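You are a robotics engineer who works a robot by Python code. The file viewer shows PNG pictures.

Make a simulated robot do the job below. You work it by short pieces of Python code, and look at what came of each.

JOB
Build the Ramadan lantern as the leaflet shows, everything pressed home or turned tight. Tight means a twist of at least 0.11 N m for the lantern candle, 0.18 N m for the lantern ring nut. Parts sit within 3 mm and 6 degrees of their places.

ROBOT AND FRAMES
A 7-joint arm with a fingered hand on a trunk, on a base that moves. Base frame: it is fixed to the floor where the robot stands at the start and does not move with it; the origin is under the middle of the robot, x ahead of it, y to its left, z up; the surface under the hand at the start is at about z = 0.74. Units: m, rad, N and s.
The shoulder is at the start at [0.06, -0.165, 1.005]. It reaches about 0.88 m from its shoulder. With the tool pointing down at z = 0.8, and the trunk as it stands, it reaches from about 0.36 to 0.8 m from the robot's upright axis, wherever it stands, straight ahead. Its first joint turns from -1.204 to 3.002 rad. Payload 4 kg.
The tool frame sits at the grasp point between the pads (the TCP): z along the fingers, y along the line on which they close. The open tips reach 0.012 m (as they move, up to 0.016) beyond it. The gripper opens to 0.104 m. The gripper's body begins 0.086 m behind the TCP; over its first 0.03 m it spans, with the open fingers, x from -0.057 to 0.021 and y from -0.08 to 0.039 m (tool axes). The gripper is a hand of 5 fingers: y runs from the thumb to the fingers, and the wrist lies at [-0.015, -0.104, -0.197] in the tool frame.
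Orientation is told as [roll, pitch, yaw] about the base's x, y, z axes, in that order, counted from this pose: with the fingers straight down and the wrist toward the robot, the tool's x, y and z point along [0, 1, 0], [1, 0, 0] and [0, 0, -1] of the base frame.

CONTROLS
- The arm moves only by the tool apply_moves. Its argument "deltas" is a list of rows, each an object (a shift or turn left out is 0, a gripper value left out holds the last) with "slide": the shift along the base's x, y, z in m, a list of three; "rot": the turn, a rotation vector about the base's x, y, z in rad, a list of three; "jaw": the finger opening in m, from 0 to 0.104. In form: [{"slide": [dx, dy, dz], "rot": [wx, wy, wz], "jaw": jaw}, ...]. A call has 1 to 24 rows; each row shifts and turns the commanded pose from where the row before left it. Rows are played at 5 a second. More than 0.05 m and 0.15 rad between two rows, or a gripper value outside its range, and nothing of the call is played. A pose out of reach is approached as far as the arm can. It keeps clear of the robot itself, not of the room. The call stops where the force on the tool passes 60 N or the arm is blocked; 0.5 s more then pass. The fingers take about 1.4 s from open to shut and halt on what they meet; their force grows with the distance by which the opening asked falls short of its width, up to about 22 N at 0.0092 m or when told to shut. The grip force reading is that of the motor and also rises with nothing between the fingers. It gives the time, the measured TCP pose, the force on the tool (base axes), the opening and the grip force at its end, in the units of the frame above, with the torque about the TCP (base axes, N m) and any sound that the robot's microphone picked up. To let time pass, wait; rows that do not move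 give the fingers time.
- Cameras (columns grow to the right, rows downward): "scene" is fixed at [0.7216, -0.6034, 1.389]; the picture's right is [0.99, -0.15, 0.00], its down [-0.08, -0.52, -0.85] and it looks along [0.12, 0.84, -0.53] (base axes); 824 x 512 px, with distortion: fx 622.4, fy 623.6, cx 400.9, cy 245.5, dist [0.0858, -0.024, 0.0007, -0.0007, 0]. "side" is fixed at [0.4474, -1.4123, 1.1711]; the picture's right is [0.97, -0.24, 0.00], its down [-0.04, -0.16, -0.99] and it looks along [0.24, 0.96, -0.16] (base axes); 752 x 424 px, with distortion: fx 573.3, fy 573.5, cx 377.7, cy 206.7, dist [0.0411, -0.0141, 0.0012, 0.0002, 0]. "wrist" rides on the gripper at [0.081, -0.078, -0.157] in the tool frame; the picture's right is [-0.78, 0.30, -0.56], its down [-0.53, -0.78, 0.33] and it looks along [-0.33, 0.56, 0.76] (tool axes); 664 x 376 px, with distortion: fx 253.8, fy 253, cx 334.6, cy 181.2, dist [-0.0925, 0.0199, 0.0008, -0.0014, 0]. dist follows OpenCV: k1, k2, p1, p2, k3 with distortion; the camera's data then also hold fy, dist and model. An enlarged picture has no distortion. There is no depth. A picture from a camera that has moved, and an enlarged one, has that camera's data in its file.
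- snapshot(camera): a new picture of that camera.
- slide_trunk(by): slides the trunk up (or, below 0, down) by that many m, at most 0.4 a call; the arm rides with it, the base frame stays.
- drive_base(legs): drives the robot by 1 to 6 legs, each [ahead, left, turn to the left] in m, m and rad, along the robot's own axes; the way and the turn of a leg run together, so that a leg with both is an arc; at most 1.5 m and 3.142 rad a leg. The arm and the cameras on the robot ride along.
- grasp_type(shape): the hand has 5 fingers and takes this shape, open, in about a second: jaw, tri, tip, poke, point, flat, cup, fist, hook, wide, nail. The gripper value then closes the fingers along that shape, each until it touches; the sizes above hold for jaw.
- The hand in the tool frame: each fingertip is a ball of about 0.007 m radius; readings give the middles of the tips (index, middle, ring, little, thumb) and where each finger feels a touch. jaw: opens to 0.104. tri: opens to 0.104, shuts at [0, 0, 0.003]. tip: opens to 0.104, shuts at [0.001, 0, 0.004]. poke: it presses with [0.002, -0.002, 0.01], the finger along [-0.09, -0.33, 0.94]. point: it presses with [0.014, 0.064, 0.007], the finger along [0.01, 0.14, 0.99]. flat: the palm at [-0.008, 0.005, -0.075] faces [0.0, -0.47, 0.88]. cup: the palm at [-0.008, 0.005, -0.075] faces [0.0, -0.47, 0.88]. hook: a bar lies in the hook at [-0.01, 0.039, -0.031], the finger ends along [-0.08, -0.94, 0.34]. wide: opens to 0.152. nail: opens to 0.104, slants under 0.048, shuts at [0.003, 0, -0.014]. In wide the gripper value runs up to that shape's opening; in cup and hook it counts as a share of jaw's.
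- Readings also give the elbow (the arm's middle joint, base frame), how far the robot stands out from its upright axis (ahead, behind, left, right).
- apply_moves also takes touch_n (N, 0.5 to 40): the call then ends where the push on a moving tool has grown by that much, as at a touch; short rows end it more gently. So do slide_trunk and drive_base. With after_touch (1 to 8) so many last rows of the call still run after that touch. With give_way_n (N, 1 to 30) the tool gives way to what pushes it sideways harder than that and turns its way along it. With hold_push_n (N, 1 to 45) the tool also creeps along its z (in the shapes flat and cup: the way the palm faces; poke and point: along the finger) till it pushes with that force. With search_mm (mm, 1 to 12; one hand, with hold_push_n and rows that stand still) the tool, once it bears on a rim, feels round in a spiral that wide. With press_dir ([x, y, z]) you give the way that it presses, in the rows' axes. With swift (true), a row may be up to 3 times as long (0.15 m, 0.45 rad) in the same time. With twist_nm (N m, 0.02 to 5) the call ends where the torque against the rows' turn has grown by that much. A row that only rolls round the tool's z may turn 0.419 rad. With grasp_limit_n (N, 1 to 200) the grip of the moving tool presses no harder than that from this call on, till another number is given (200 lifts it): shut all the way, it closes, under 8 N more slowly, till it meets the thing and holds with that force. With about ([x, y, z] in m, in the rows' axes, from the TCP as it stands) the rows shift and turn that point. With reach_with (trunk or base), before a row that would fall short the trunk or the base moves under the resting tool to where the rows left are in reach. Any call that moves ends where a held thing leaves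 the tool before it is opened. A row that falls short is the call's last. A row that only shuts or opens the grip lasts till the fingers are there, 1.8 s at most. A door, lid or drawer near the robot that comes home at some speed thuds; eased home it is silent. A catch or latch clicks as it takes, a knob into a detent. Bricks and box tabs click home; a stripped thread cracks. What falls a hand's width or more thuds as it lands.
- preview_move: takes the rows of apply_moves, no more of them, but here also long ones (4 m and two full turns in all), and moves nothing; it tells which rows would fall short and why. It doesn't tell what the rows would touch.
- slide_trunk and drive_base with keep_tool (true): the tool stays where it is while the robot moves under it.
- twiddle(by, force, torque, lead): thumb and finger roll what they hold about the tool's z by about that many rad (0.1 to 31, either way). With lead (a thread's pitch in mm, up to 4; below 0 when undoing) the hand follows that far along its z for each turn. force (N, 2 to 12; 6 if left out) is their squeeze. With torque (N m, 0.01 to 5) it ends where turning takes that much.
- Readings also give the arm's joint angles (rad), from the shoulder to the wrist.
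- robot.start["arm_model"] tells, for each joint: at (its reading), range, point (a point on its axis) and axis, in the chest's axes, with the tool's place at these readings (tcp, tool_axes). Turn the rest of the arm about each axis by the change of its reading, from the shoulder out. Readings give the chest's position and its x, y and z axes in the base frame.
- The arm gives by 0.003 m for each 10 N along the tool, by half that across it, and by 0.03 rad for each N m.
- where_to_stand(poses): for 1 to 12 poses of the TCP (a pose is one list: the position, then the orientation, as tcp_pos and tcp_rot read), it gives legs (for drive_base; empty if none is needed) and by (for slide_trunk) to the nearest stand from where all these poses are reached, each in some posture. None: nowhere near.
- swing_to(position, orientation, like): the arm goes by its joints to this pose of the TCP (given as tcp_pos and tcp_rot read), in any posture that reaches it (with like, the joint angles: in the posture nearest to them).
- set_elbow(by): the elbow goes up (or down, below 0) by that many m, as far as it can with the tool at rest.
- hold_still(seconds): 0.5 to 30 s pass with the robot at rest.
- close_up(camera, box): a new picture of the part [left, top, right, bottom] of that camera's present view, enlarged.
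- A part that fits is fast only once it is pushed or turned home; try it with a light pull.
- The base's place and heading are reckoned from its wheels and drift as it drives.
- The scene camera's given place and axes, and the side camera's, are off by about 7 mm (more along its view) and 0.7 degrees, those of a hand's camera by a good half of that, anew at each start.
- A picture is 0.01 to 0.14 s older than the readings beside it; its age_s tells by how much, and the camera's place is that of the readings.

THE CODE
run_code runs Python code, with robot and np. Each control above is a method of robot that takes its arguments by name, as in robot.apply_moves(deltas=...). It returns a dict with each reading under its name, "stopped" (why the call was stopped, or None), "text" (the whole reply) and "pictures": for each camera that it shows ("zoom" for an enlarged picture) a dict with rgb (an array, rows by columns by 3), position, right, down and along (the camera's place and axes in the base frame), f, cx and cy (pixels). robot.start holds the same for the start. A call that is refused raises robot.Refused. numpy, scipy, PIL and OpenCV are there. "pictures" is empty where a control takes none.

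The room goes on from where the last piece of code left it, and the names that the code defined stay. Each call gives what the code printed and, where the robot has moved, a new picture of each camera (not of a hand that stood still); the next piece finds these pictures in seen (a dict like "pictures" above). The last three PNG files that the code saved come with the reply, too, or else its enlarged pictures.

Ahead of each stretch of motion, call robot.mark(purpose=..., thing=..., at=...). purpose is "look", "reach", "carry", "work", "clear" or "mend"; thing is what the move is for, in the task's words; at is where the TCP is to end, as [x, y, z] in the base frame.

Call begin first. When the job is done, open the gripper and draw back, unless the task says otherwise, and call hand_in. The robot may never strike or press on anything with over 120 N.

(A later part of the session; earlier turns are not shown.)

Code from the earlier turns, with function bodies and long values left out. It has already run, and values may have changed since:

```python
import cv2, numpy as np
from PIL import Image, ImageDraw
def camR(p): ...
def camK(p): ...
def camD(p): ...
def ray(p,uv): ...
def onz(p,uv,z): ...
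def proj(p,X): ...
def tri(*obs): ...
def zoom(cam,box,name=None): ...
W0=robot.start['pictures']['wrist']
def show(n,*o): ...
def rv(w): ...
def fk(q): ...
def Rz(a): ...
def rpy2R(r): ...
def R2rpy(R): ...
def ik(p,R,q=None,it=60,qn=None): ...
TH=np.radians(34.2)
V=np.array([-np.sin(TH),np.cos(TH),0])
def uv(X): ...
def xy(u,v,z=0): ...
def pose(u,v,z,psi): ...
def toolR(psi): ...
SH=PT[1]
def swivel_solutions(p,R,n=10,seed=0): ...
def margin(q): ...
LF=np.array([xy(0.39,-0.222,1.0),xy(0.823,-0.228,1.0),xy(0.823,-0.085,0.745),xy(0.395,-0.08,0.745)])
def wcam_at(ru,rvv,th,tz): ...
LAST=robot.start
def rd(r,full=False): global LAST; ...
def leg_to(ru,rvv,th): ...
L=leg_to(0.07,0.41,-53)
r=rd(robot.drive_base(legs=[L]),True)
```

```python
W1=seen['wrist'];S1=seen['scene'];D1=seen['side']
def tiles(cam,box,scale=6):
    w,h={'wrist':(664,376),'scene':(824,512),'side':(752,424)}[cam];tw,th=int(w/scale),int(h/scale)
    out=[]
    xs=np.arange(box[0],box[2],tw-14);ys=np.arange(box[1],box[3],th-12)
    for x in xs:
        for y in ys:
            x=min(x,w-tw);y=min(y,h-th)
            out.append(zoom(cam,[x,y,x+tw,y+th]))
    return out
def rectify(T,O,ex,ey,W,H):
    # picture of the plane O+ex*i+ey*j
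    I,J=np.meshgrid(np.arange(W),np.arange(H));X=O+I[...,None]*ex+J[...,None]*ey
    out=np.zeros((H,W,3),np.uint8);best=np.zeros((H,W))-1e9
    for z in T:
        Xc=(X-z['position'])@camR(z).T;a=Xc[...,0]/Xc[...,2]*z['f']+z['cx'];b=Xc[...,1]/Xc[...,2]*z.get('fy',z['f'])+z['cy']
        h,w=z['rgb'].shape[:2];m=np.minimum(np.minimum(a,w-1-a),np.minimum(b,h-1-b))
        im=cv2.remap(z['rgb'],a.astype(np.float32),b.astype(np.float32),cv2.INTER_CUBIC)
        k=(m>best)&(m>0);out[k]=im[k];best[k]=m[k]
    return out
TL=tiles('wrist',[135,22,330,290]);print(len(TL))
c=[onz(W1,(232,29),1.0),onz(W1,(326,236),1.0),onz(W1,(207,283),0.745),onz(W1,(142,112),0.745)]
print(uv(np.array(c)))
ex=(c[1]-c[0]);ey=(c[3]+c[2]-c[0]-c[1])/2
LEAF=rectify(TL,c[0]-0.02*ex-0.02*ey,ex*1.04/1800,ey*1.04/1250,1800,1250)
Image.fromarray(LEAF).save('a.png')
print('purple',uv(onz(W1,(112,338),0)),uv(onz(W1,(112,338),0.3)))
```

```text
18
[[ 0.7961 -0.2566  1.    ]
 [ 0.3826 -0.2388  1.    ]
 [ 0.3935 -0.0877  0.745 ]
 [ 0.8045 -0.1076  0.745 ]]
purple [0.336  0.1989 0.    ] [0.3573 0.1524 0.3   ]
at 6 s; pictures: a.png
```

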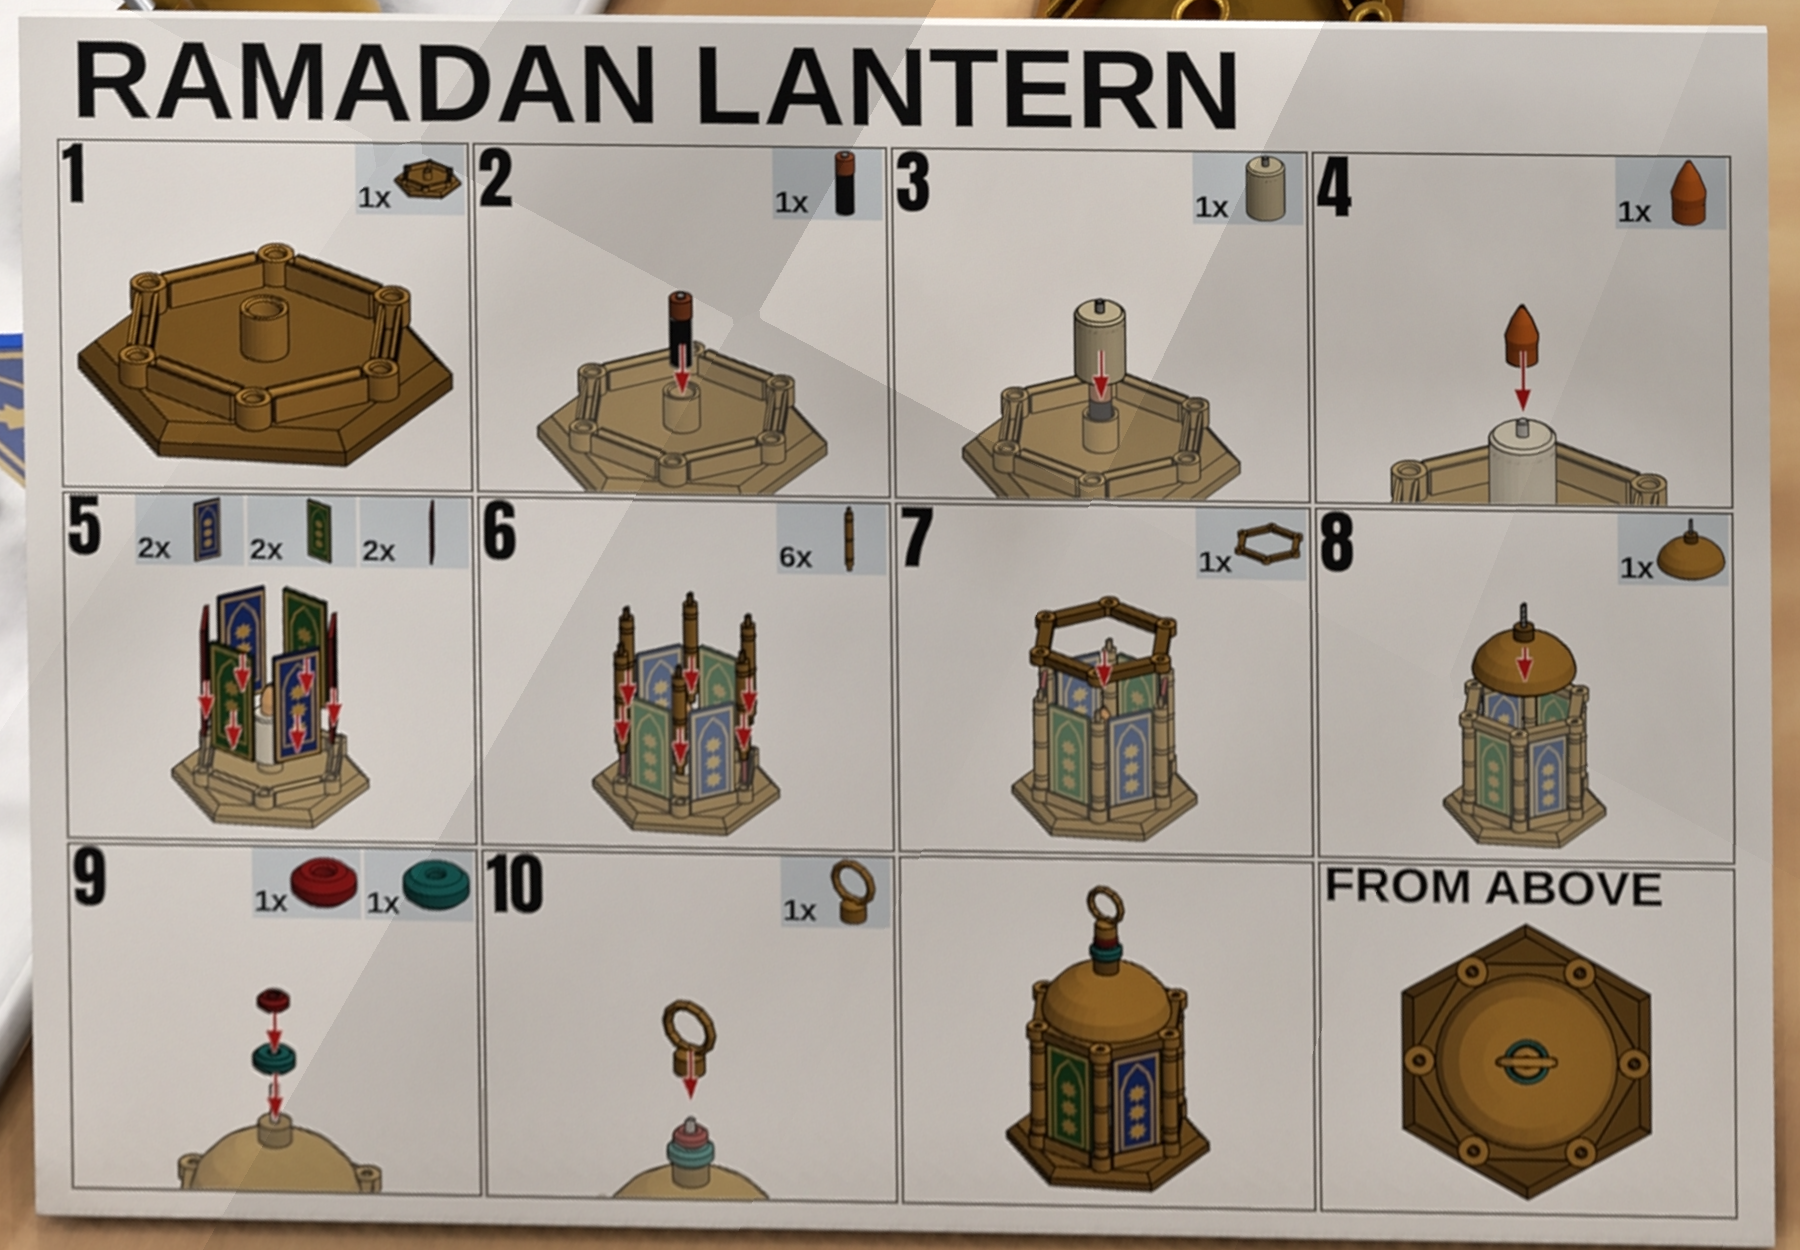

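```python
Image.fromarray(LEAF[490:860,60:900]).resize((1680,740),Image.LANCZOS).save('a.png')
zoom('wrist',[0,240,240,376],'b.png')
zoom('side',[0,300,220,424],'c.png')
```

```text
at 6 s; pictures: a.png, b.png, c.png
```

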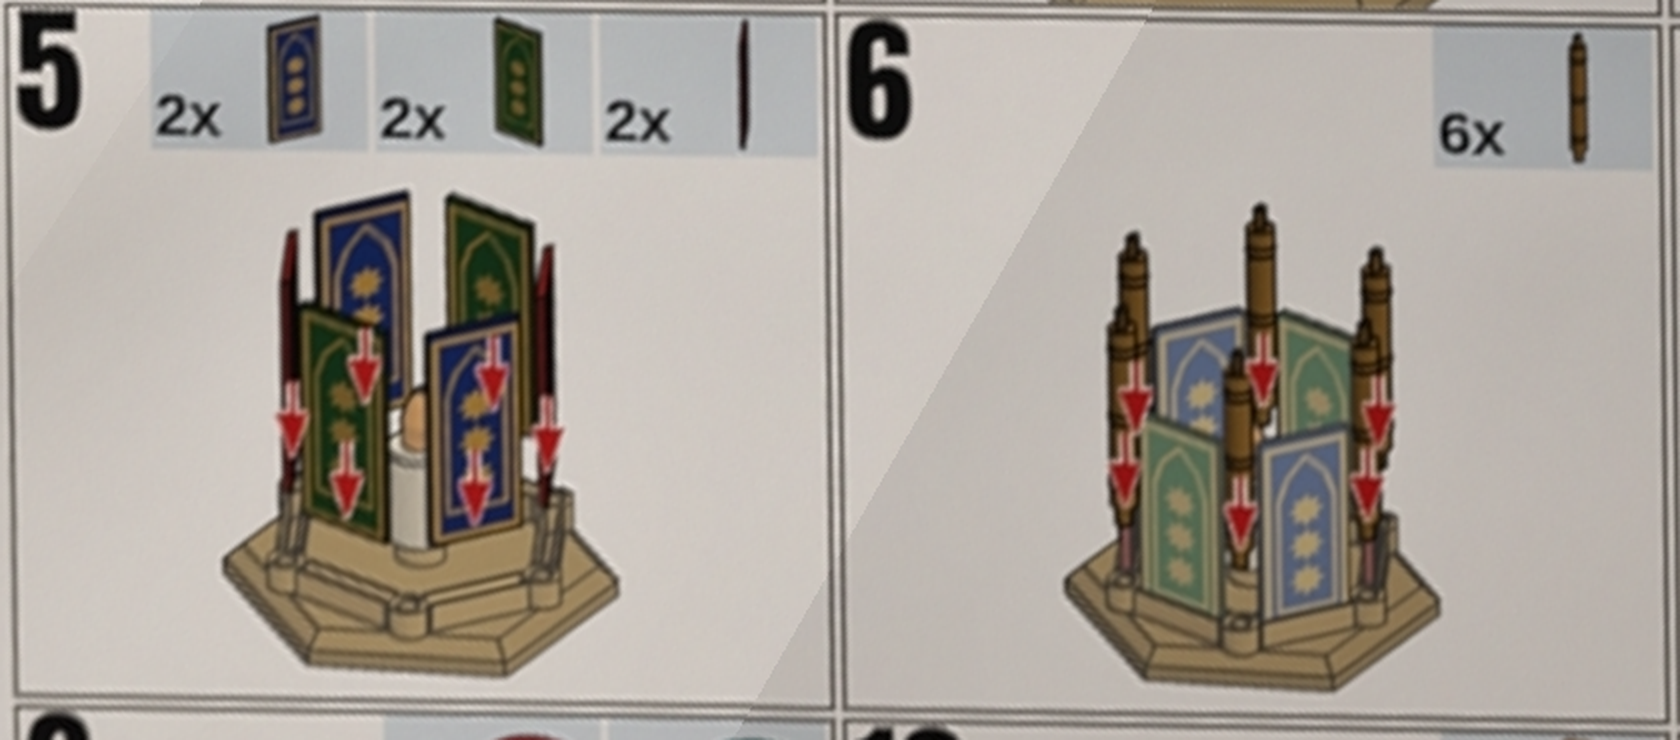

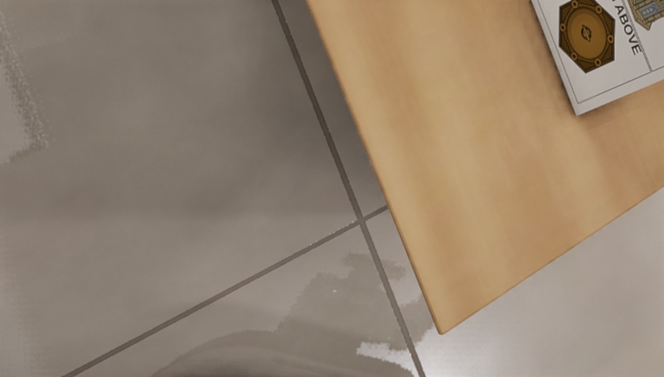

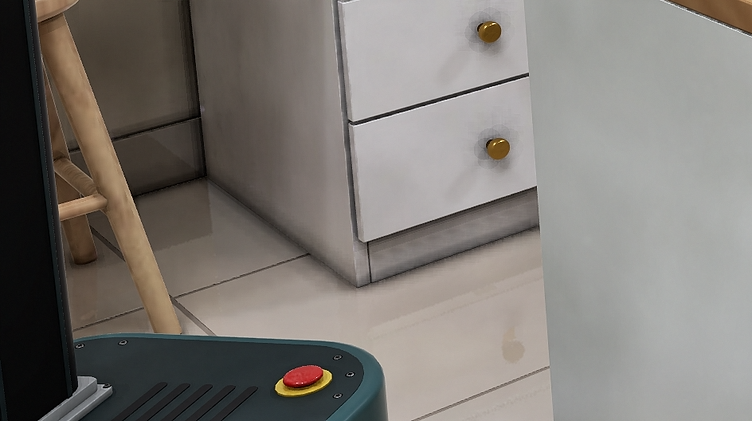

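```python
zd=zoom('side',[0,354,125,424],'a.png');zsn=zoom('scene',[0,400,180,512],'b.png')
x,y,h=LAST['robot x, y, heading']
X,e=tri((S1,(2,470)),(D1,(88,412)));print(X,e,Rz(h).T@(X-[x,y,0]))
for s in [(0,440),(15,442),(30,452),(41,470),(42,485),(35,500),(25,511)]:
    print(s,Rz(h).T@(onz(S1,s,X[2]-0.015)-[x,y,0]))
for s in [(22,401),(60,400),(90,401),(106,404),(111,411),(108,418),(102,423)]:
    print(s,Rz(h).T@(onz(D1,s,X[2]-0.015)-[x,y,0]))
```

```text
[-0.0185  0.4686  0.2221] [0.0101, 0.0101] [0.1073 0.1396 0.2221]
(0, 440) [0.0411 0.2202 0.2071]
(15, 442) [0.079  0.2207 0.2071]
(30, 452) [0.1326 0.2011 0.2071]
(41, 470) [0.1906 0.1615 0.2071]
(42, 485) [0.2194 0.1274 0.2071]
(35, 500) [0.2304 0.0922 0.2071]
(25, 511) [0.2283 0.0658 0.2071]
(22, 401) [-0.1875  0.2244  0.2071]
(60, 400) [-0.065   0.2404  0.2071]
(90, 401) [0.0395 0.2417 0.2071]
(106, 404) [0.1042 0.2268 0.2071]
(111, 411) [0.1458 0.1852 0.2071]
(108, 418) [0.1603 0.1435 0.2071]
(102, 423) [0.1583 0.114  0.2071]
at 6 s; pictures: a.png, b.png
```

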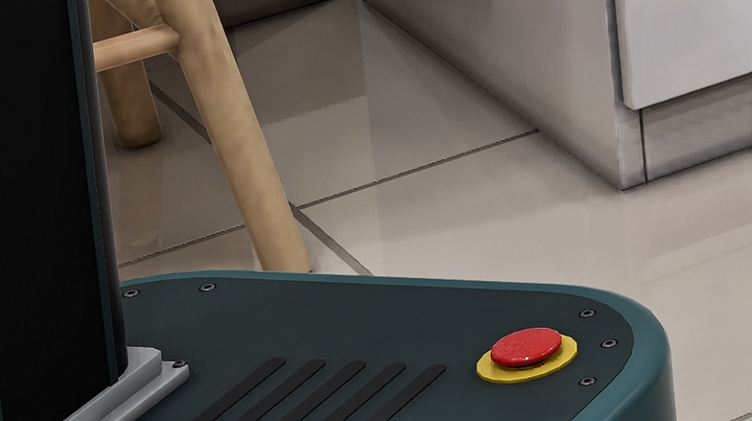

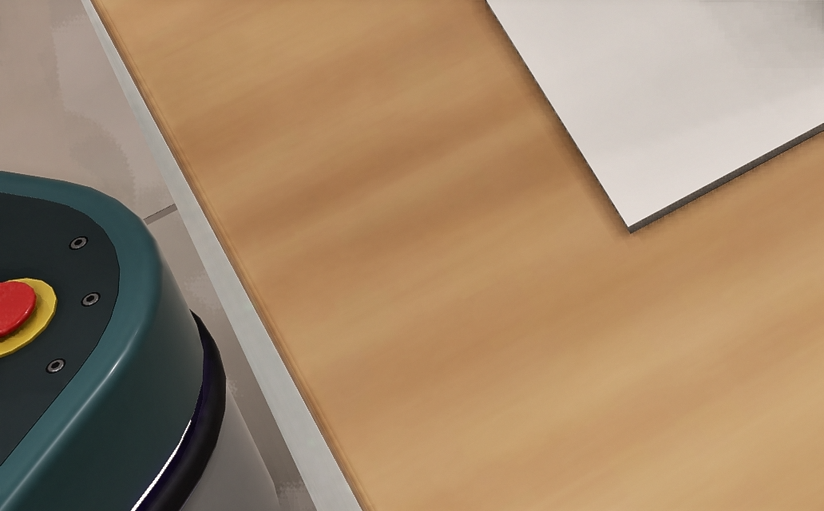

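```python
for s in [(21,2),(90,187),(160,362),(358,218),(300,95)]: print(s,uv(onz(W1,s,0.74)))
for s in [(85,104),(290,86)]: print('tray',s,uv(onz(W1,s,0.755)))
print('flame',uv(onz(W1,(137.5,80),0.757)),uv(onz(S1,(365.5,243),0.757)))
print('scene table corner',uv(onz(S1,(0,356),0.74)),uv(onz(S1,(78,324),0.74)))
```

```text
(21, 2) [1.1068 0.0205 0.74  ]
(90, 187) [0.6639 0.0288 0.74  ]
(160, 362) [0.3077 0.0393 0.74  ]
(358, 218) [ 0.3404 -0.5455  0.74  ]
(300, 95) [ 0.794  -0.5671  0.74  ]
tray (85, 104) [ 0.8361 -0.0127  0.755 ]
tray (290, 86) [ 0.8224 -0.5327  0.755 ]
flame [ 0.8821 -0.1223  0.757 ] [ 0.9032 -0.1016  0.757 ]
scene table corner [0.3111 0.0418 0.74  ] [0.4202 0.0418 0.74  ]
at 6 s; pictures: none, as the robot has not moved
```

```python
th_now=np.degrees(LAST['robot x, y, heading'][2]-TH)
L=leg_to(0.905,0.325,th_now);print(L)
robot.mark(purpose='reach',thing='battery',at=list(np.array(LAST['tcp_pos'])+xy(0.905-0.072,0.325-0.403)))
r=rd(robot.drive_base(legs=[L]),True)
print(uv([*r['robot x, y, heading'][:2],0]),uv(r['tcp_pos']))
```

```text
[0.5527398342668696, 0.6279214034223033, 0.0]
time: 10.9
tcp_pos: [1.1303, 0.5379, 1.1966]
tcp_rot: [0.002, 0.001, -0.359]
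contact_force: [-0.8, 1.3, 0.2]
torque: [0.0, 0.0, 0.0]
finger_gap: 0.1038
finger_force: 0.0
shape: jaw
fingertips: [[0.0064, 0.0589, 0.0027], [-0.0108, 0.0591, 0.0038], [-0.0281, 0.0592, -0.0004], [-0.0435, 0.0575, -0.0194], [-0.0003, -0.0593, 0.0024]]
joint angles: [1.501, 0.365, -0.923, 1.536, 0.874, -1.819, 0.857]
elbow: [0.8179, 0.4003, 1.2112]
trunk travel left (down, up): [-0.718, 0.192]
robot x, y, heading: [0.5563, 0.7854, -0.355]
stands out: [0.701, 0.24, 0.24, 0.353]
chest position: [0.5569, 0.7822, 1.2222]
chest axes: [[0.9372, -0.3487, -0.0028], [0.3487, 0.9372, 0.0022], [0.0019, -0.0031, 1.0]]
[0.9016 0.3369 0.    ] [ 1.2372 -0.1904  1.1966]
at 11 s; pictures: scene, wrist, side
```

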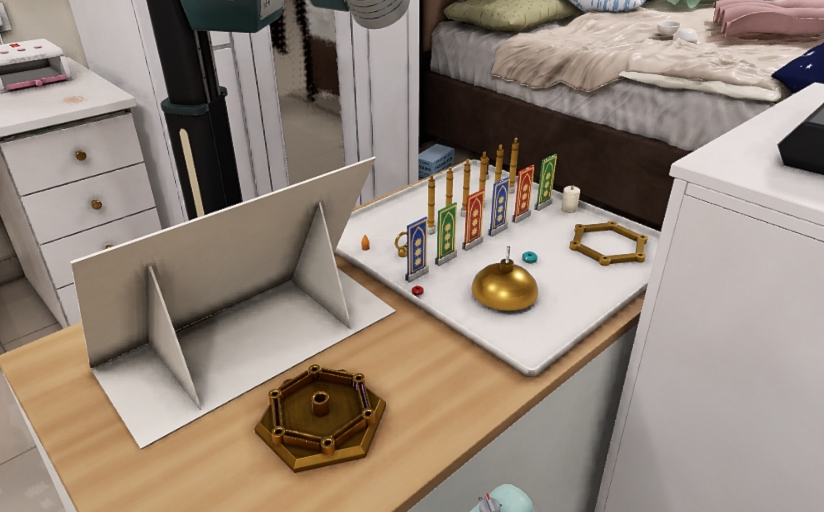

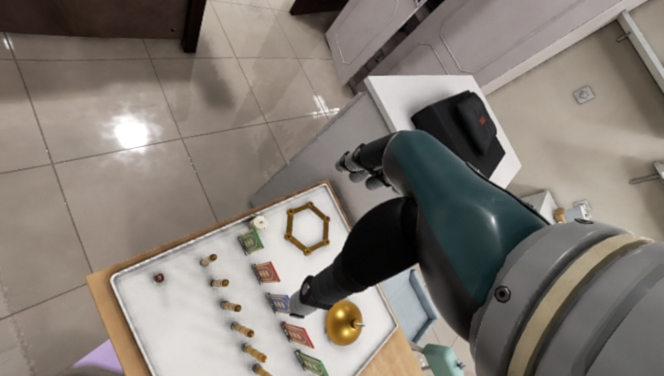

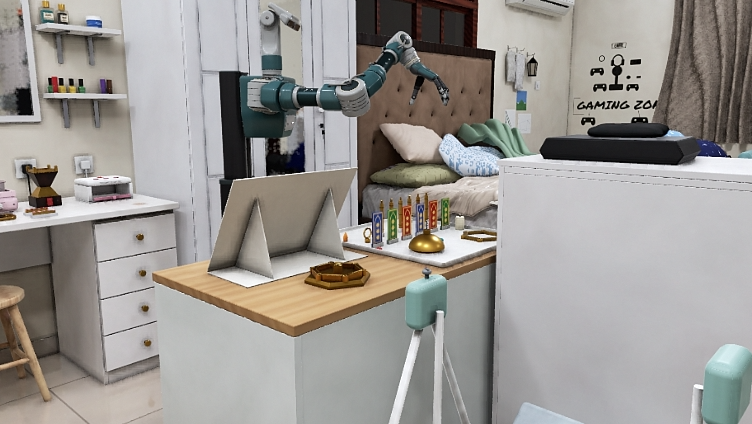

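```python
W2=seen['wrist'];S2=seen['scene'];D2=seen['side'];R2=LAST
w2a=zoom('wrist',[140,235,251,298],'a.png')
w2b=zoom('wrist',[228,195,339,258],'b.png')
w2c=zoom('wrist',[190,285,350,376],'c.png')
w2d=zoom('wrist',[290,290,401,353])
d2h=zoom('side',[370,45,495,116])
```

```text
at 11 s; pictures: a.png, b.png, c.png
```

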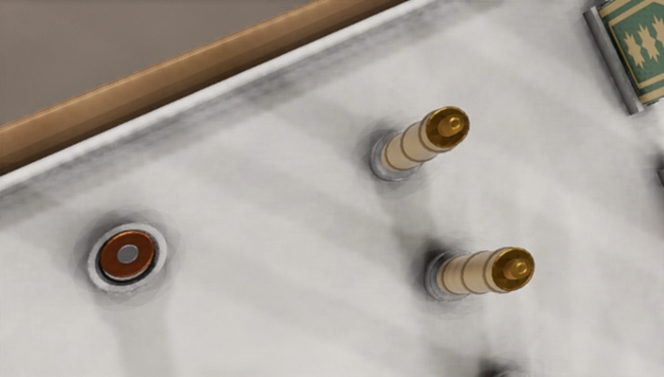

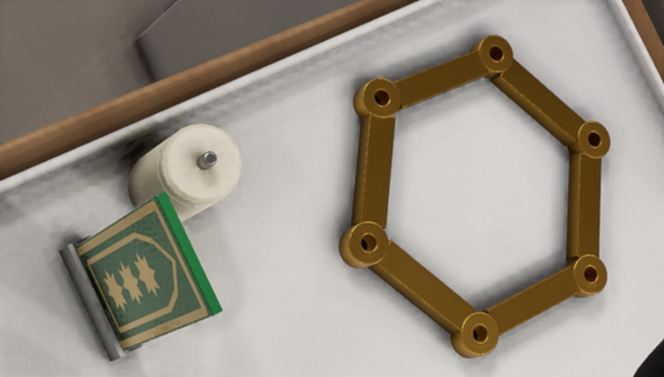

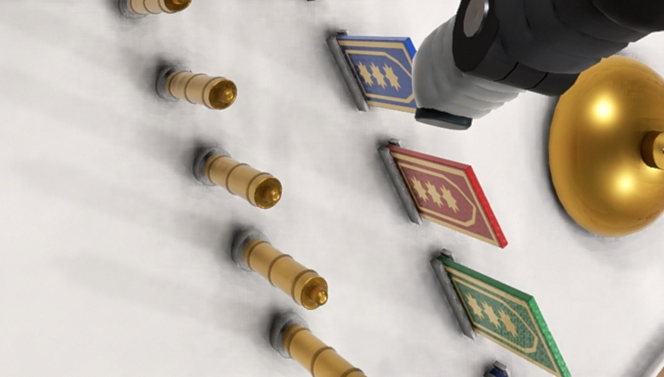

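```python
s2a=zoom('scene',[420,130,557,215],'a.png')
s2b=zoom('scene',[530,180,667,265],'b.png')
s2c=zoom('scene',[420,235,557,320],'c.png')
s2d=zoom('scene',[345,205,482,290])
s2L=zoom('scene',[252,358,389,443]); s2L2=zoom('scene',[252,392,389,477])
```

```text
at 11 s; pictures: a.png, b.png, c.png
```

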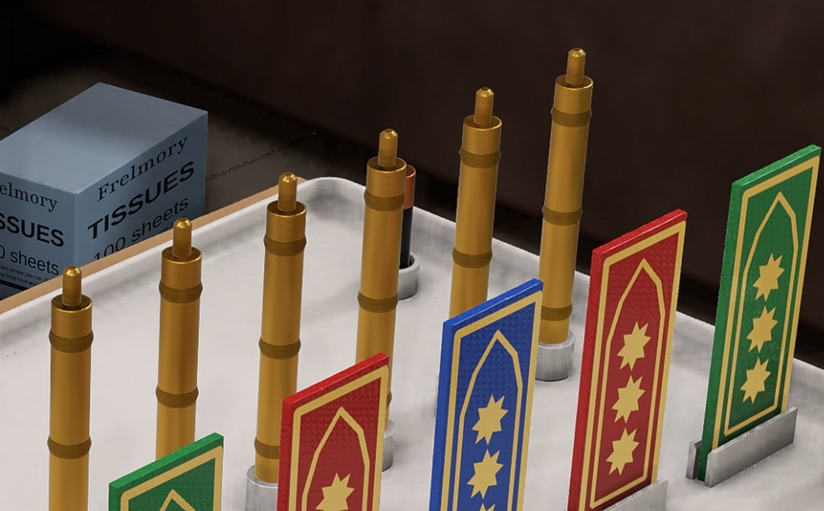

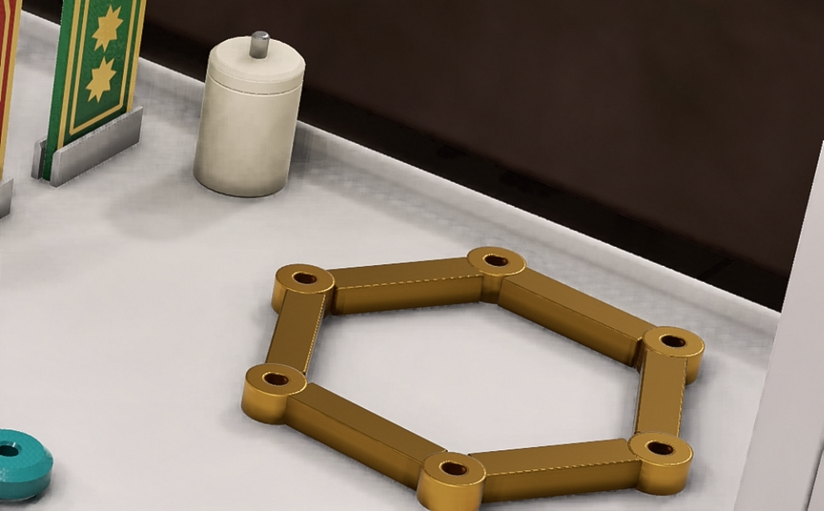

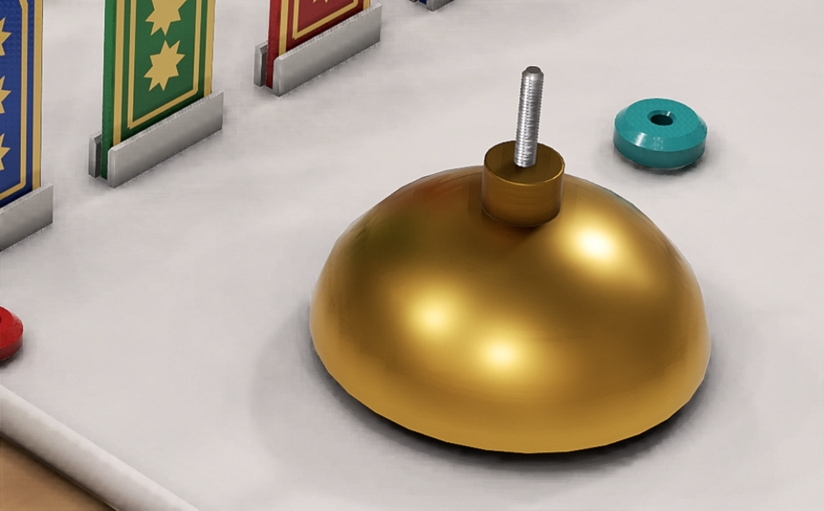

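```python
Image.fromarray(s2d['rgb']).save('a.png');Image.fromarray(s2L['rgb']).save('b.png');Image.fromarray(d2h['rgb']).save('c.png')
```

```text
at 11 s; pictures: a.png, b.png, c.png
```

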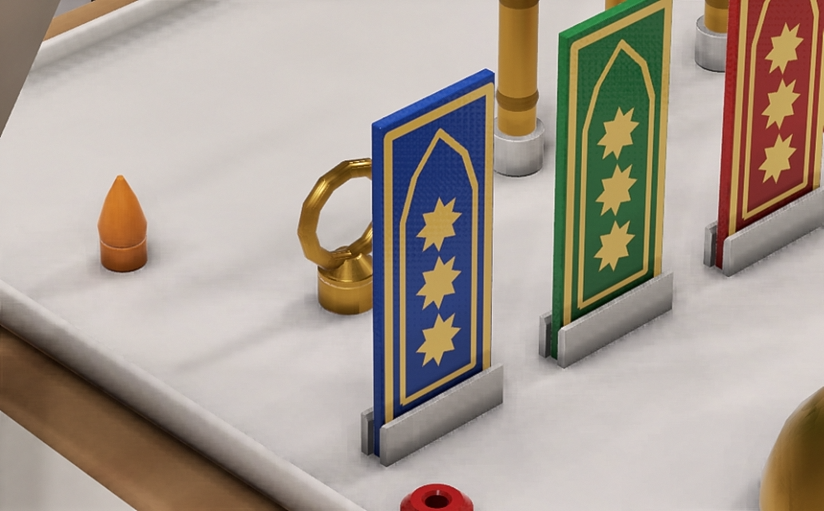

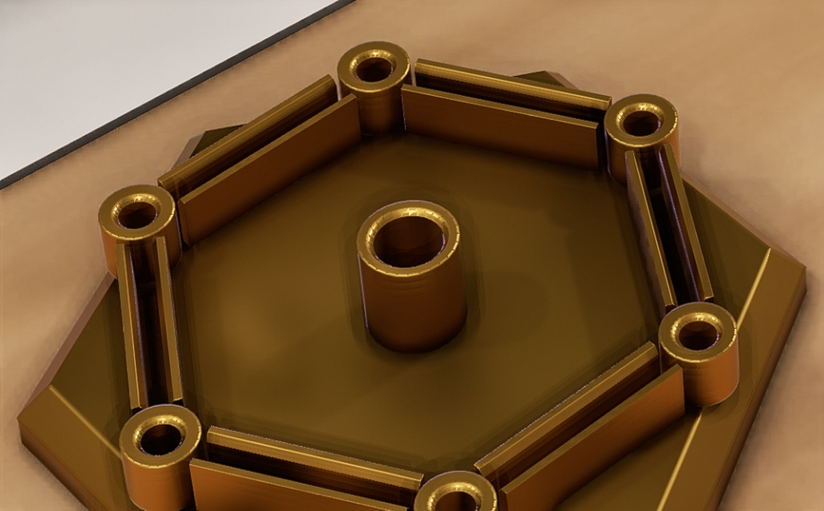

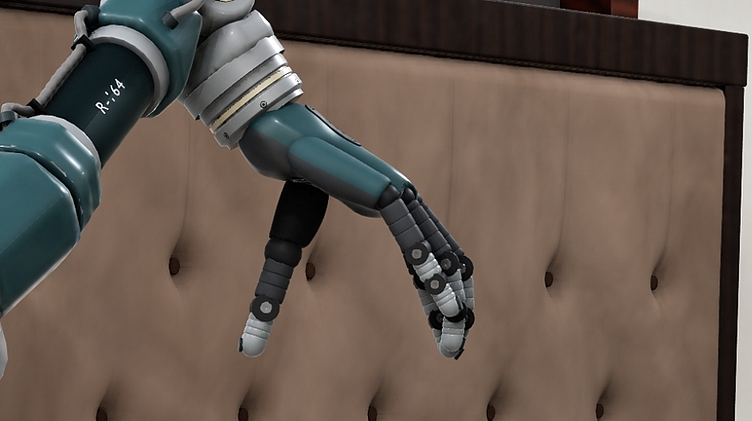

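```python
d2a=zoom('side',[335,187,460,258],'a.png');d2b=zoom('side',[400,187,525,258],'b.png');d2L=zoom('side',[275,235,400,306],'c.png')
```

```text
at 11 s; pictures: a.png, b.png, c.png
```

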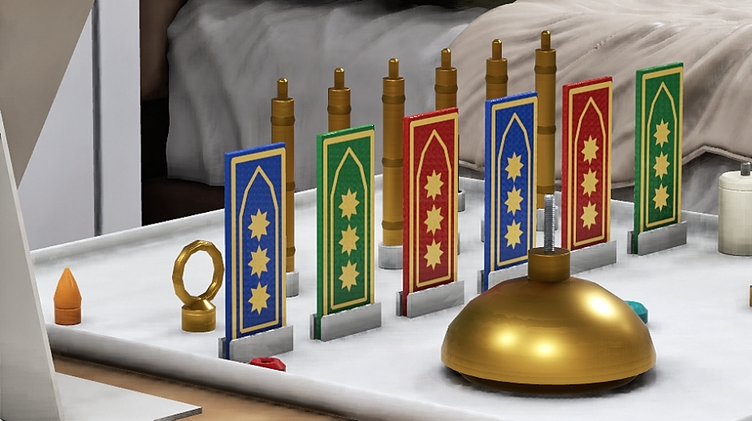

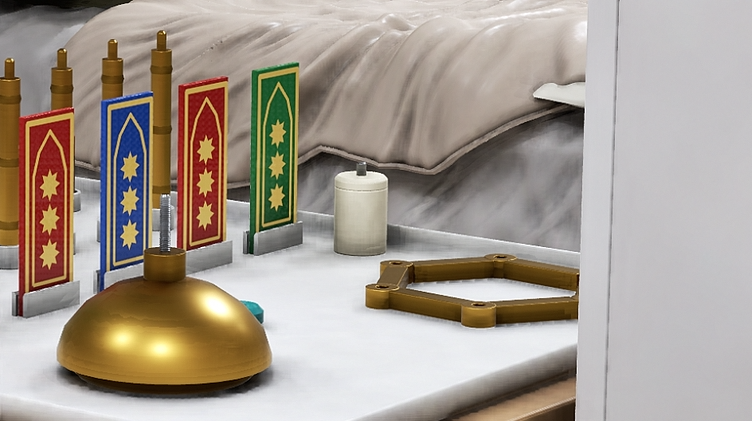

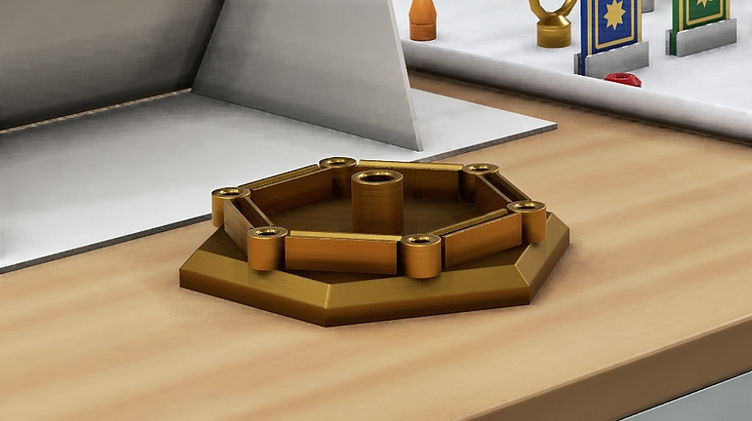

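```python
from scipy.optimize import least_squares
OBS=[]   # (point name, kind, shot id, picture, pixel, sigma px)
SHOTS={} # wrist shot id -> (tcp_pos, R)
KNOWN=[] # (kind, picture, pixel, X, sigma_m)
def add(kind,pic,d,shot=None,sig=1.5):
    for n,p in d.items(): OBS.append((n,kind,shot,{k:v for k,v in pic.items() if k!='rgb'},np.array(p,float),sig))
def shot(name,r=None):
    r=r or LAST;SHOTS[name]=(np.array(r['tcp_pos']),rpy2R(r['tcp_rot']))
shot('w2',R2)
add('scene',s2a,dict(P1=(72,270),P2=(182,222),P3=(288,176),P4=(389,132),P5=(485,91),P6=(577,52)))
add('side',d2a,dict(P1=(283,79),P2=(339,69),P3=(393,59),P4=(446,49),P5=(497,40),P6=(546,31),rod=(549,195),flame=(67,267)))
add('wrist',w2a,dict(P6=(455,123),P5=(522,268)),'w2');add('wrist',w2c,dict(P4=(229,93),P3=(274,193),P2=(323,297)),'w2')
add('scene',s2b,dict(Ha=(305,278),Hb=(496,260),Hc=(673,341),Hd=(660,448),He=(453,468),Hf=(275,379),cpin=(260,36)))
add('wrist',w2b,dict(Ha=(381,97),Hb=(496,53),Hc=(594,139),Hd=(590,274),He=(479,333),Hf=(368,242),cpin=(210,158)),'w2',1)
add('side',d2b,dict(Ha=(395,263),Hb=(500,257),Hf=(381,287),He=(479,305),cpin=(361,163)))
add('scene',s2c,dict(rod=(533,70)));add('scene',s2d,dict(flame=(120,176)))
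add('scene',s2L,dict(K1=(374,65),K0=(641,118),K5=(698,331),K4=(455,494),K3=(160,435),K2=(137,210),KC=(409,237)))
add('side',d2L,dict(K1=(337,161),K0=(481,168),K5=(526,205),K4=(421,239),K3=(267,232),K2=(231,191),KC=(377,176)))
GROUPS=[['P%d'%i for i in range(1,7)],['H'+c for c in 'abcdef'],['K%d'%i for i in range(6)]]
ZPRIOR={}
CAL=np.zeros(21);SHOTD={};PTS={}
def corr(pic,kind,cal=None,sh=None,shd=None):
    cal=CAL if cal is None else cal
    R=camR(pic);o=np.array(pic['position'],float)
    if kind=='wrist':
        c=cal[15:21];R=rv(c[3:])@R;o=o+R.T@c[:3]
        if shd is not None:
            t=SHOTS[sh][0];Q=rv(shd[3:]);R=R@Q.T;o=Q@(o-t)+t+shd[:3]
    else:
        c=cal[3:9] if kind=='scene' else cal[9:15]
        R=rv(c[3:])@R;o=o+R.T@c[:3]
        Q=Rz(cal[2]);c0=np.array([0.55,0.78,0]);R=R@Q.T;o=Q@(o-c0)+c0+np.array([cal[0],cal[1],0])
    p=dict(pic);p['position']=o;p['right'],p['down'],p['along']=R;return p
def pj(p,X):
    Xc=camR(p)@(X-p['position'])
    if 'dist' in p: return proj(p,X)
    return np.array([Xc[0]/Xc[2]*p['f']+p['cx'],Xc[1]/Xc[2]*p['f']+p['cy']])
def bundle(verbose=True):
    global CAL
    names=sorted({o[0] for o in OBS});shots=sorted({o[2] for o in OBS if o[2]})
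    for n in names:
        if n not in PTS:
            ob=[(corr(o[3],o[1]),o[4]) for o in OBS if o[0]==n]
            PTS[n]=tri(*ob)[0] if len(ob)>1 else onz(ob[0][0],ob[0][1],ZPRIOR.get(n,(0.78,))[0])
    x0=np.r_[CAL,np.concatenate([SHOTD.get(s,np.zeros(6)) for s in shots]),np.concatenate([PTS[n] for n in names])]
    ns=len(shots);ni={n:i for i,n in enumerate(names)};si={s:i for i,s in enumerate(shots)}
    sg=np.r_[0.03,0.03,0.03,[0.005,0.005,0.009,0.009,0.009,0.009]*2,[0.003,0.003,0.004,0.005,0.005,0.005]]
    def res(x,detail=False):
        cal=x[:21];sd=x[21:21+6*ns].reshape(-1,6);P=x[21+6*ns:].reshape(-1,3);out=[];cache={}
        for n,kind,sh,pic,px,s in OBS:
            key=(kind,sh)
            if key not in cache: cache[key]=corr(pic,kind,cal,sh,sd[si[sh]] if sh else None)
            c=cache[key];p=dict(pic);p.update({k:c[k] for k in('position','right','down','along')})
            out.append((pj(p,P[ni[n]])-px)/s)
        for kind,pic,px,X,s in KNOWN:
            p=corr(pic,kind,cal);out.append((pj(p,X)-px)*np.linalg.norm(X-p['position'])/p['f']/s)
        if detail: return out
        out.append(cal/sg);out.append((sd/np.array([4e-4]*3+[1.5e-3]*3)).ravel())
        for g in GROUPS:
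            z=np.array([P[ni[n],2] for n in g if n in ni]);out.append((z-z.mean())/2e-4)
        for n,(z,s) in ZPRIOR.items():
            if n in ni: out.append([(P[ni[n],2]-z)/s])
        return np.concatenate(out)
    r=least_squares(res,x0,x_scale=0.001,loss='soft_l1',f_scale=2.,max_nfev=15)
    CAL=r.x[:21]
    for s in shots: SHOTD[s]=r.x[21+6*si[s]:27+6*si[s]]
    for n in names: PTS[n]=r.x[21+6*ns+3*ni[n]:][:3]
    if verbose:
        print('cost',r.cost,'odo',CAL[:3],'\nscene',CAL[3:9],'\nside',CAL[9:15],'\nwrist',CAL[15:])
        d=res(r.x,True)
        for o,e in zip(OBS,d):
            if np.abs(e).max()>2: print('  off',o[0],o[1],o[2],e*o[5])
        for o,e in zip(KNOWN,d[len(OBS):]): print('  known',o[0],e*o[4])
        C=np.linalg.inv(r.jac.T@r.jac);sdv=np.sqrt(np.diag(C))[21+6*ns:].reshape(-1,3)
        for n in names: print(n,uv(PTS[n]),(sdv[ni[n]]*1000).round(1))
def tips(r=None):
    r=r or LAST;return np.array(r['tcp_pos'])+np.array(r['fingertips'])@rpy2R(r['tcp_rot']).T
KNOWN.append(('side',{k:v for k,v in d2h.items() if k!='rgb'},np.array([252,345.]),tips(R2)[4],0.0015))
bundle()
print('battery',uv(onz(corr(w2a,'wrist'),(127,254),0.795)))
```

```text
cost 2421.3284118918336 odo [ 0.0003  0.0029 -0.0016] 
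scene [-0.0003 -0.0002  0.0064  0.0039  0.0017 -0.0044] 
side [ 0.0004  0.0023 -0.0023 -0.0023 -0.0026  0.0027] 
wrist [-0.0008 -0.001  -0.0031 -0.0006 -0.0005  0.0002]
  off P1 scene None [  0.8047 -37.4676]
  off P3 scene None [0.0843 3.9826]
  off P4 scene None [0.1725 6.8761]
  off P5 scene None [-0.1629  7.8489]
  off P6 scene None [0.1639 7.4575]
  off P1 side None [-2.5759 -8.4627]
  off P2 side None [ 0.8262 -6.1603]
  off P3 side None [ 1.5863 -5.2087]
  off P4 side None [ 1.1535 -3.8674]
  off P5 side None [ 0.309 -3.877]
  off P6 side None [ 0.0845 -3.704 ]
  off rod side None [0.1892 7.1726]
  off flame side None [-2.878   7.1276]
  off Ha scene None [ 54.1752 -28.0162]
  off Hb scene None [31.9254 23.2563]
  off Hc scene None [-36.4698  13.0679]
  off Hd scene None [-112.9078   24.7715]
  off He scene None [-50.7959 -14.3526]
  off Hf scene None [  7.0626 -39.9791]
  off cpin scene None [-4.4767  4.4503]
  off Ha wrist w2 [-26.5349  75.9889]
  off Hb wrist w2 [-37.632   49.3883]
  off Hc wrist w2 [  3.1096 -23.3941]
  off Hd wrist w2 [ 24.1291 -66.2348]
  off He wrist w2 [ 44.4675 -75.1998]
  off Hf wrist w2 [ 0.5257 15.3164]
  off cpin wrist w2 [ 0.6131 -4.5703]
  off Ha side None [ 27.5329 -19.9438]
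  off Hb side None [ 11.6564 -17.6312]
  off Hf side None [ 4.1078 -1.5092]
  off He side None [-28.1391   1.6676]
  off cpin side None [-3.9492 -7.3524]
  off rod scene None [ 0.4434 -7.3408]
  off flame scene None [ 0.5619 -7.3496]
  off K1 side None [-0.1097  3.5371]
  off K0 side None [-1.2171  3.509 ]
  off K5 side None [-0.1089  4.7174]
  off K2 side None [-0.6015  3.3635]
  off KC side None [-0.1289  3.4971]
  known side [0.0048 0.0072]
Ha [ 1.2502 -0.3644  0.7744] [22.6 18.   8.1]
Hb [ 1.2563 -0.4203  0.7832] [14.  24.9 14.1]
Hc [ 1.2211 -0.4752  0.7962] [14.8  7.   8.5]
Hd [ 1.1779 -0.4757  0.7734] [64.7 17.5  8.1]
He [ 1.1788 -0.4289  0.7576] [20.7 15.3  8. ]
Hf [ 1.2147 -0.3623  0.7543] [4.2 5.6 7.6]
K0 [ 0.6519 -0.3838  0.7686] [ 7.6 11.6  6.3]
K1 [ 0.6171 -0.3272  0.7686] [ 7.7 11.6  6.3]
K2 [ 0.5502 -0.3293  0.7687] [ 8.3 12.   6.3]
K3 [ 0.5178 -0.3879  0.7687] [ 8.7 12.5  6.3]
K4 [ 0.5538 -0.4428  0.7687] [ 8.5 12.5  6.3]
K5 [ 0.6192 -0.4428  0.7687] [ 8.  12.2  6.3]
KC [ 0.5846 -0.3862  0.7789] [ 8.1 12.1  6.4]
P1 [ 1.0437 -0.1347  0.876 ] [ 5.5 18.6  6.6]
P2 [ 1.0654 -0.1614  0.8808] [3.7 4.7 6.4]
P3 [ 1.1154 -0.1616  0.8808] [3.4 4.5 6.4]
P4 [ 1.1638 -0.1628  0.881 ] [3.2 4.3 6.4]
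P5 [ 1.2115 -0.164   0.8817] [3.1 4.2 6.5]
P6 [ 1.2603 -0.1647  0.8822] [3.1 4.1 6.6]
cpin [ 1.2828 -0.296   0.814 ] [3.8 4.8 7.4]
flame [ 0.9062 -0.0936  0.771 ] [ 5.4 11.7  8.3]
rod [ 0.9845 -0.3734  0.8372] [ 5.9 12.3  7.8]
battery [ 1.2714 -0.082   0.795 ]
at 11 s; pictures: none, as the robot has not moved
```

```python
for o in OBS:
    if o[0][0] in 'HPc':
        z={'H':0.76,'P':0.867,'c':0.798}[o[0][0]]
        if o[1]!='side': print(o[0],o[1],uv(onz(o[3],o[4],z)))
```

```text
P1 scene [ 1.047  -0.1352  0.867 ]
P2 scene [ 1.0998 -0.1338  0.867 ]
P3 scene [ 1.1532 -0.1325  0.867 ]
P4 scene [ 1.2068 -0.1311  0.867 ]
P5 scene [ 1.2597 -0.1302  0.867 ]
P6 scene [ 1.3126 -0.1294  0.867 ]
P6 wrist [ 1.259  -0.1693  0.867 ]
P5 wrist [ 1.2089 -0.1685  0.867 ]
P4 wrist [ 1.1601 -0.1677  0.867 ]
P3 wrist [ 1.1105 -0.1664  0.867 ]
P2 wrist [ 1.0591 -0.1659  0.867 ]
Ha scene [ 1.2578 -0.3474  0.76  ]
Hb scene [ 1.3154 -0.384   0.76  ]
Hc scene [ 1.3108 -0.4515  0.76  ]
Hd scene [ 1.2488 -0.4819  0.76  ]
He scene [ 1.1916 -0.4448  0.76  ]
Hf scene [ 1.1958 -0.3777  0.76  ]
cpin scene [ 1.3311 -0.2733  0.798 ]
Ha wrist [ 1.273  -0.4001  0.76  ]
Hb wrist [ 1.2672 -0.4651  0.76  ]
Hc wrist [ 1.2083 -0.4926  0.76  ]
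Hd wrist [ 1.155  -0.4554  0.76  ]
He wrist [ 1.1607 -0.3906  0.76  ]
Hf wrist [ 1.2196 -0.3631  0.76  ]
cpin wrist [ 1.2804 -0.3023  0.798 ]
at 11 s; pictures: none, as the robot has not moved
```

```python
mp=dict(Hf='Ha',Ha='Hb',Hb='Hc',Hc='Hd',Hd='He',He='Hf')
OBS=[((mp[o[0]],)+o[1:]) if (o[1]=='wrist' and o[0] in mp) else o for o in OBS]
CAL=np.zeros(21);CAL[:2]=[-0.015,-0.04];PTS={};SHOTD={}
bundle();bundle()
print('battery',uv(onz(corr(w2a,'wrist'),(127,254),0.795)))
```

```text
cost 94.0685822617302 odo [-0.0143 -0.0371 -0.0014] 
scene [ 0.0004  0.0009  0.0053  0.0008  0.0027 -0.0048] 
side [-0.      0.0008 -0.0011 -0.0004 -0.0027  0.0001] 
wrist [ 0.0006 -0.0008 -0.0094 -0.0036 -0.0011  0.0018]
  off P1 scene None [  0.6573 -10.555 ]
  off P5 scene None [3.6451 2.8089]
  off P6 scene None [3.218 4.018]
  off flame side None [-3.0521  2.6783]
  off P6 wrist w2 [-0.9931  3.8676]
  off P4 wrist w2 [-1.5609  3.9725]
  off P3 wrist w2 [-0.3181  4.2193]
  off Hd wrist w2 [ 0.4694 -2.9672]
  off He wrist w2 [ 1.0943 -2.5397]
  known side [0.0061 0.0047]
Ha [ 1.221  -0.3673  0.7555] [4.  5.4 6.1]
Hb [ 1.2761 -0.405   0.7556] [4.2 5.5 6.1]
Hc [ 1.2709 -0.4722  0.7556] [4.6 5.9 6.1]
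Hd [ 1.211  -0.5015  0.7555] [4.5 6.3 6.1]
He [ 1.1556 -0.4636  0.7554] [4.3 6.3 6.1]
Hf [ 1.1606 -0.3963  0.7554] [4.  5.8 6.1]
K0 [ 0.6179 -0.4076  0.769 ] [ 6.7 10.1  5.6]
K1 [ 0.5831 -0.3509  0.769 ] [ 6.9 10.1  5.6]
K2 [ 0.5162 -0.3529  0.769 ] [ 7.4 10.5  5.6]
K3 [ 0.4837 -0.4116  0.769 ] [ 7.6 11.   5.6]
K4 [ 0.5197 -0.4666  0.769 ] [ 7.4 11.1  5.6]
K5 [ 0.5853 -0.4665  0.769 ] [ 6.9 10.7  5.6]
KC [ 0.5506 -0.41    0.7792] [ 7.2 10.6  5.5]
P1 [ 1.0083 -0.16    0.8701] [4.4 7.5 5.1]
P2 [ 1.0564 -0.1637  0.8701] [4.  4.8 5.1]
P3 [ 1.1078 -0.1634  0.8702] [3.8 4.6 5.1]
P4 [ 1.1584 -0.164   0.8703] [3.6 4.5 5.1]
P5 [ 1.2086 -0.1652  0.8704] [3.5 4.4 5.1]
P6 [ 1.2589 -0.1656  0.8705] [3.5 4.4 5.1]
cpin [ 1.2823 -0.3016  0.8004] [3.8 4.9 5.7]
flame [ 0.8714 -0.118   0.7717] [5.3 7.3 6.2]
rod [ 0.9499 -0.3979  0.8376] [4.7 8.1 5.3]
cost 5.430152197784145 odo [ 0.006   0.0003 -0.0187] 
scene [ 0.0002  0.0033  0.0048  0.008   0.0057 -0.0099] 
side [-0.0001 -0.001   0.0011  0.0023 -0.0016 -0.0034] 
wrist [ 0.0015 -0.0008 -0.0038 -0.0021 -0.0019  0.    ]
  known side [ 0.     -0.0004]
Ha [ 1.2197 -0.3674  0.7571] [2.6 4.9 4.7]
Hb [ 1.2738 -0.4049  0.7571] [3.  4.9 4.8]
Hc [ 1.268  -0.4707  0.7571] [3.3 5.3 4.8]
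Hd [ 1.2083 -0.4987  0.7571] [3.2 5.7 4.8]
He [ 1.1543 -0.461   0.7571] [2.9 5.6 4.8]
Hf [ 1.1599 -0.3952  0.757 ] [2.6 5.2 4.7]
K0 [ 0.6313 -0.3922  0.771 ] [5.2 8.6 4.5]
K1 [ 0.5981 -0.3354  0.771 ] [5.5 8.5 4.5]
K2 [ 0.5324 -0.3356  0.771 ] [6.  8.8 4.5]
K3 [ 0.4994 -0.3928  0.771 ] [6.1 9.3 4.5]
K4 [ 0.5339 -0.448   0.771 ] [5.9 9.4 4.5]
K5 [ 0.5984 -0.4495  0.771 ] [5.4 9.  4.5]
KC [ 0.5653 -0.3928  0.7811] [5.7 9.  4.5]
P1 [ 1.0099 -0.1656  0.871 ] [2.8 4.7 3.6]
P2 [ 1.0596 -0.1663  0.8711] [2.5 4.3 3.6]
P3 [ 1.1104 -0.1666  0.871 ] [2.3 4.1 3.6]
P4 [ 1.1602 -0.1678  0.8711] [2.1 4.  3.6]
P5 [ 1.2093 -0.1688  0.8711] [2.  3.9 3.6]
P6 [ 1.2593 -0.1696  0.871 ] [2.1 3.9 3.6]
cpin [ 1.281  -0.3036  0.8002] [2.5 4.4 4.3]
flame [ 0.8797 -0.1187  0.7769] [4.  6.  4.6]
rod [ 0.9532 -0.3929  0.8402] [3.2 6.9 4. ]
battery [ 1.2707 -0.0842  0.795 ]
at 11 s; pictures: none, as the robot has not moved
```

```python
def C(pic,kind,sh=None): return corr(pic,kind,None,sh,SHOTD.get(sh) if sh else None)
Sc=C(S2,'scene');Dc=C(D2,'side')
LT=[tri((Sc,(72,261)),(Dc,(233,180)))[0],tri((Sc,(374,158)),(Dc,(357,168)))[0]]
print('leaflet top',uv(np.array(LT)))
def zat(pic,px,X):
    o,d=ray(pic,px);t=((X-o)[:2]@d[:2])/(d[:2]@d[:2]);return (o+t*d)[2]
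def mmpp(pic,X): return (camR(pic)@(X-pic['position']))[2]/pic['f']*1000
sa=C(s2a,'scene');da=C(d2a,'side');db=C(d2b,'side');dL=C(d2L,'side');sd_=C(s2d,'scene');sL=C(s2L,'scene')
print('table z',tri((C(s2L,'scene'),(21,445)),(dL,(180,287))), tri((Sc,(395,311)),(dL,(557,127))))
wb=C(w2a,'wrist','w2');o,d=ray(wb,(127,254));print('bat ray',uv(o),uv(d))
for z in(0.79,0.795,0.8): print(z,pj(sa,onz(wb,(127,254),z)))
B=onz(wb,(127,254),0.795);print('bat dia',50*mmpp(wb,B),'cup base z',zat(sa,(397,289),B),'cup top',zat(sa,(397,262),B),'bat top',zat(sa,(399,170),B))
c=PTS['cpin'];print('candle dia',53*mmpp(db,c),'top',zat(db,(361,176),c),'bottom',zat(db,(360,251),c),'pin',10*mmpp(db,c))
c=PTS['flame'];print('flame dia',49*mmpp(sd_,c),45*mmpp(sd_,c),'bottom',zat(da,(67,321),c),'widest',zat(da,(67,297),c))
c=PTS['KC'];print('socket dia',102*mmpp(sL,c),70*mmpp(sL,c),'floor',zat(sL,(415,320),c))
c=PTS['P1'];print('post dia',41*mmpp(sa,c),'shoulder',zat(sa,(72,303),c),'cup top',zat(sd_,(519,127),c),'cup bottom',zat(sd_,(519,165),c))
def chest(r=None):
    r=r or LAST;Rc=np.array(r['chest axes']).T;a,b,c=np.linalg.svd(Rc);return np.array(r['chest position']),a@c
Cp,Cr=chest();p,R,pts,_=fk(np.array(LAST['joint angles']));print('fk check',Cp+Cr@p,LAST['tcp_pos'],Cp+Cr@pts[3],LAST['elbow'],'shoulder',uv(Cp+Cr@SH))
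```

```text
leaflet top [[ 0.3778 -0.2256  1.0037]
 [ 0.7935 -0.2528  1.0027]]
table z (array([ 0.6007, -0.0144,  0.7411]), [0.0001, 0.0001]) (array([0.8207, 0.2017, 0.7416]), [0.0008, 0.0008])
bat ray [ 1.2571 -0.0791  1.3579] [ 0.0241 -0.0092 -0.9997]
0.79 [394.6181 182.8563]
0.795 [395.1273 170.6849]
0.8 [395.6385 158.4666]
bat dia 15.961662553468816 cup base z 0.7461024071888722 cup top 0.7574415038154121 bat top 0.7954224288088417
candle dia 32.11710109605534 top 0.7923537007720411 bottom 0.7459286414590421 pin 6.059830395482139
flame dia 15.315258901623286 14.065033685164241 bottom 0.7462530741399502 widest 0.7598837767290896
socket dia 22.104483454189598 15.169743546992862 floor 0.7556684503864051
post dia 12.748545070528008 shoulder 0.8597240652574016 cup top 0.760284839753077 cup bottom 0.7457665982525618
fk check [1.1263 0.5407 1.1984] [1.1303, 0.5379, 1.1966] [0.8191 0.3969 1.2116] [0.8179, 0.4003, 1.2112] shoulder [0.8    0.193  1.2221]
at 11 s; pictures: none, as the robot has not moved
```

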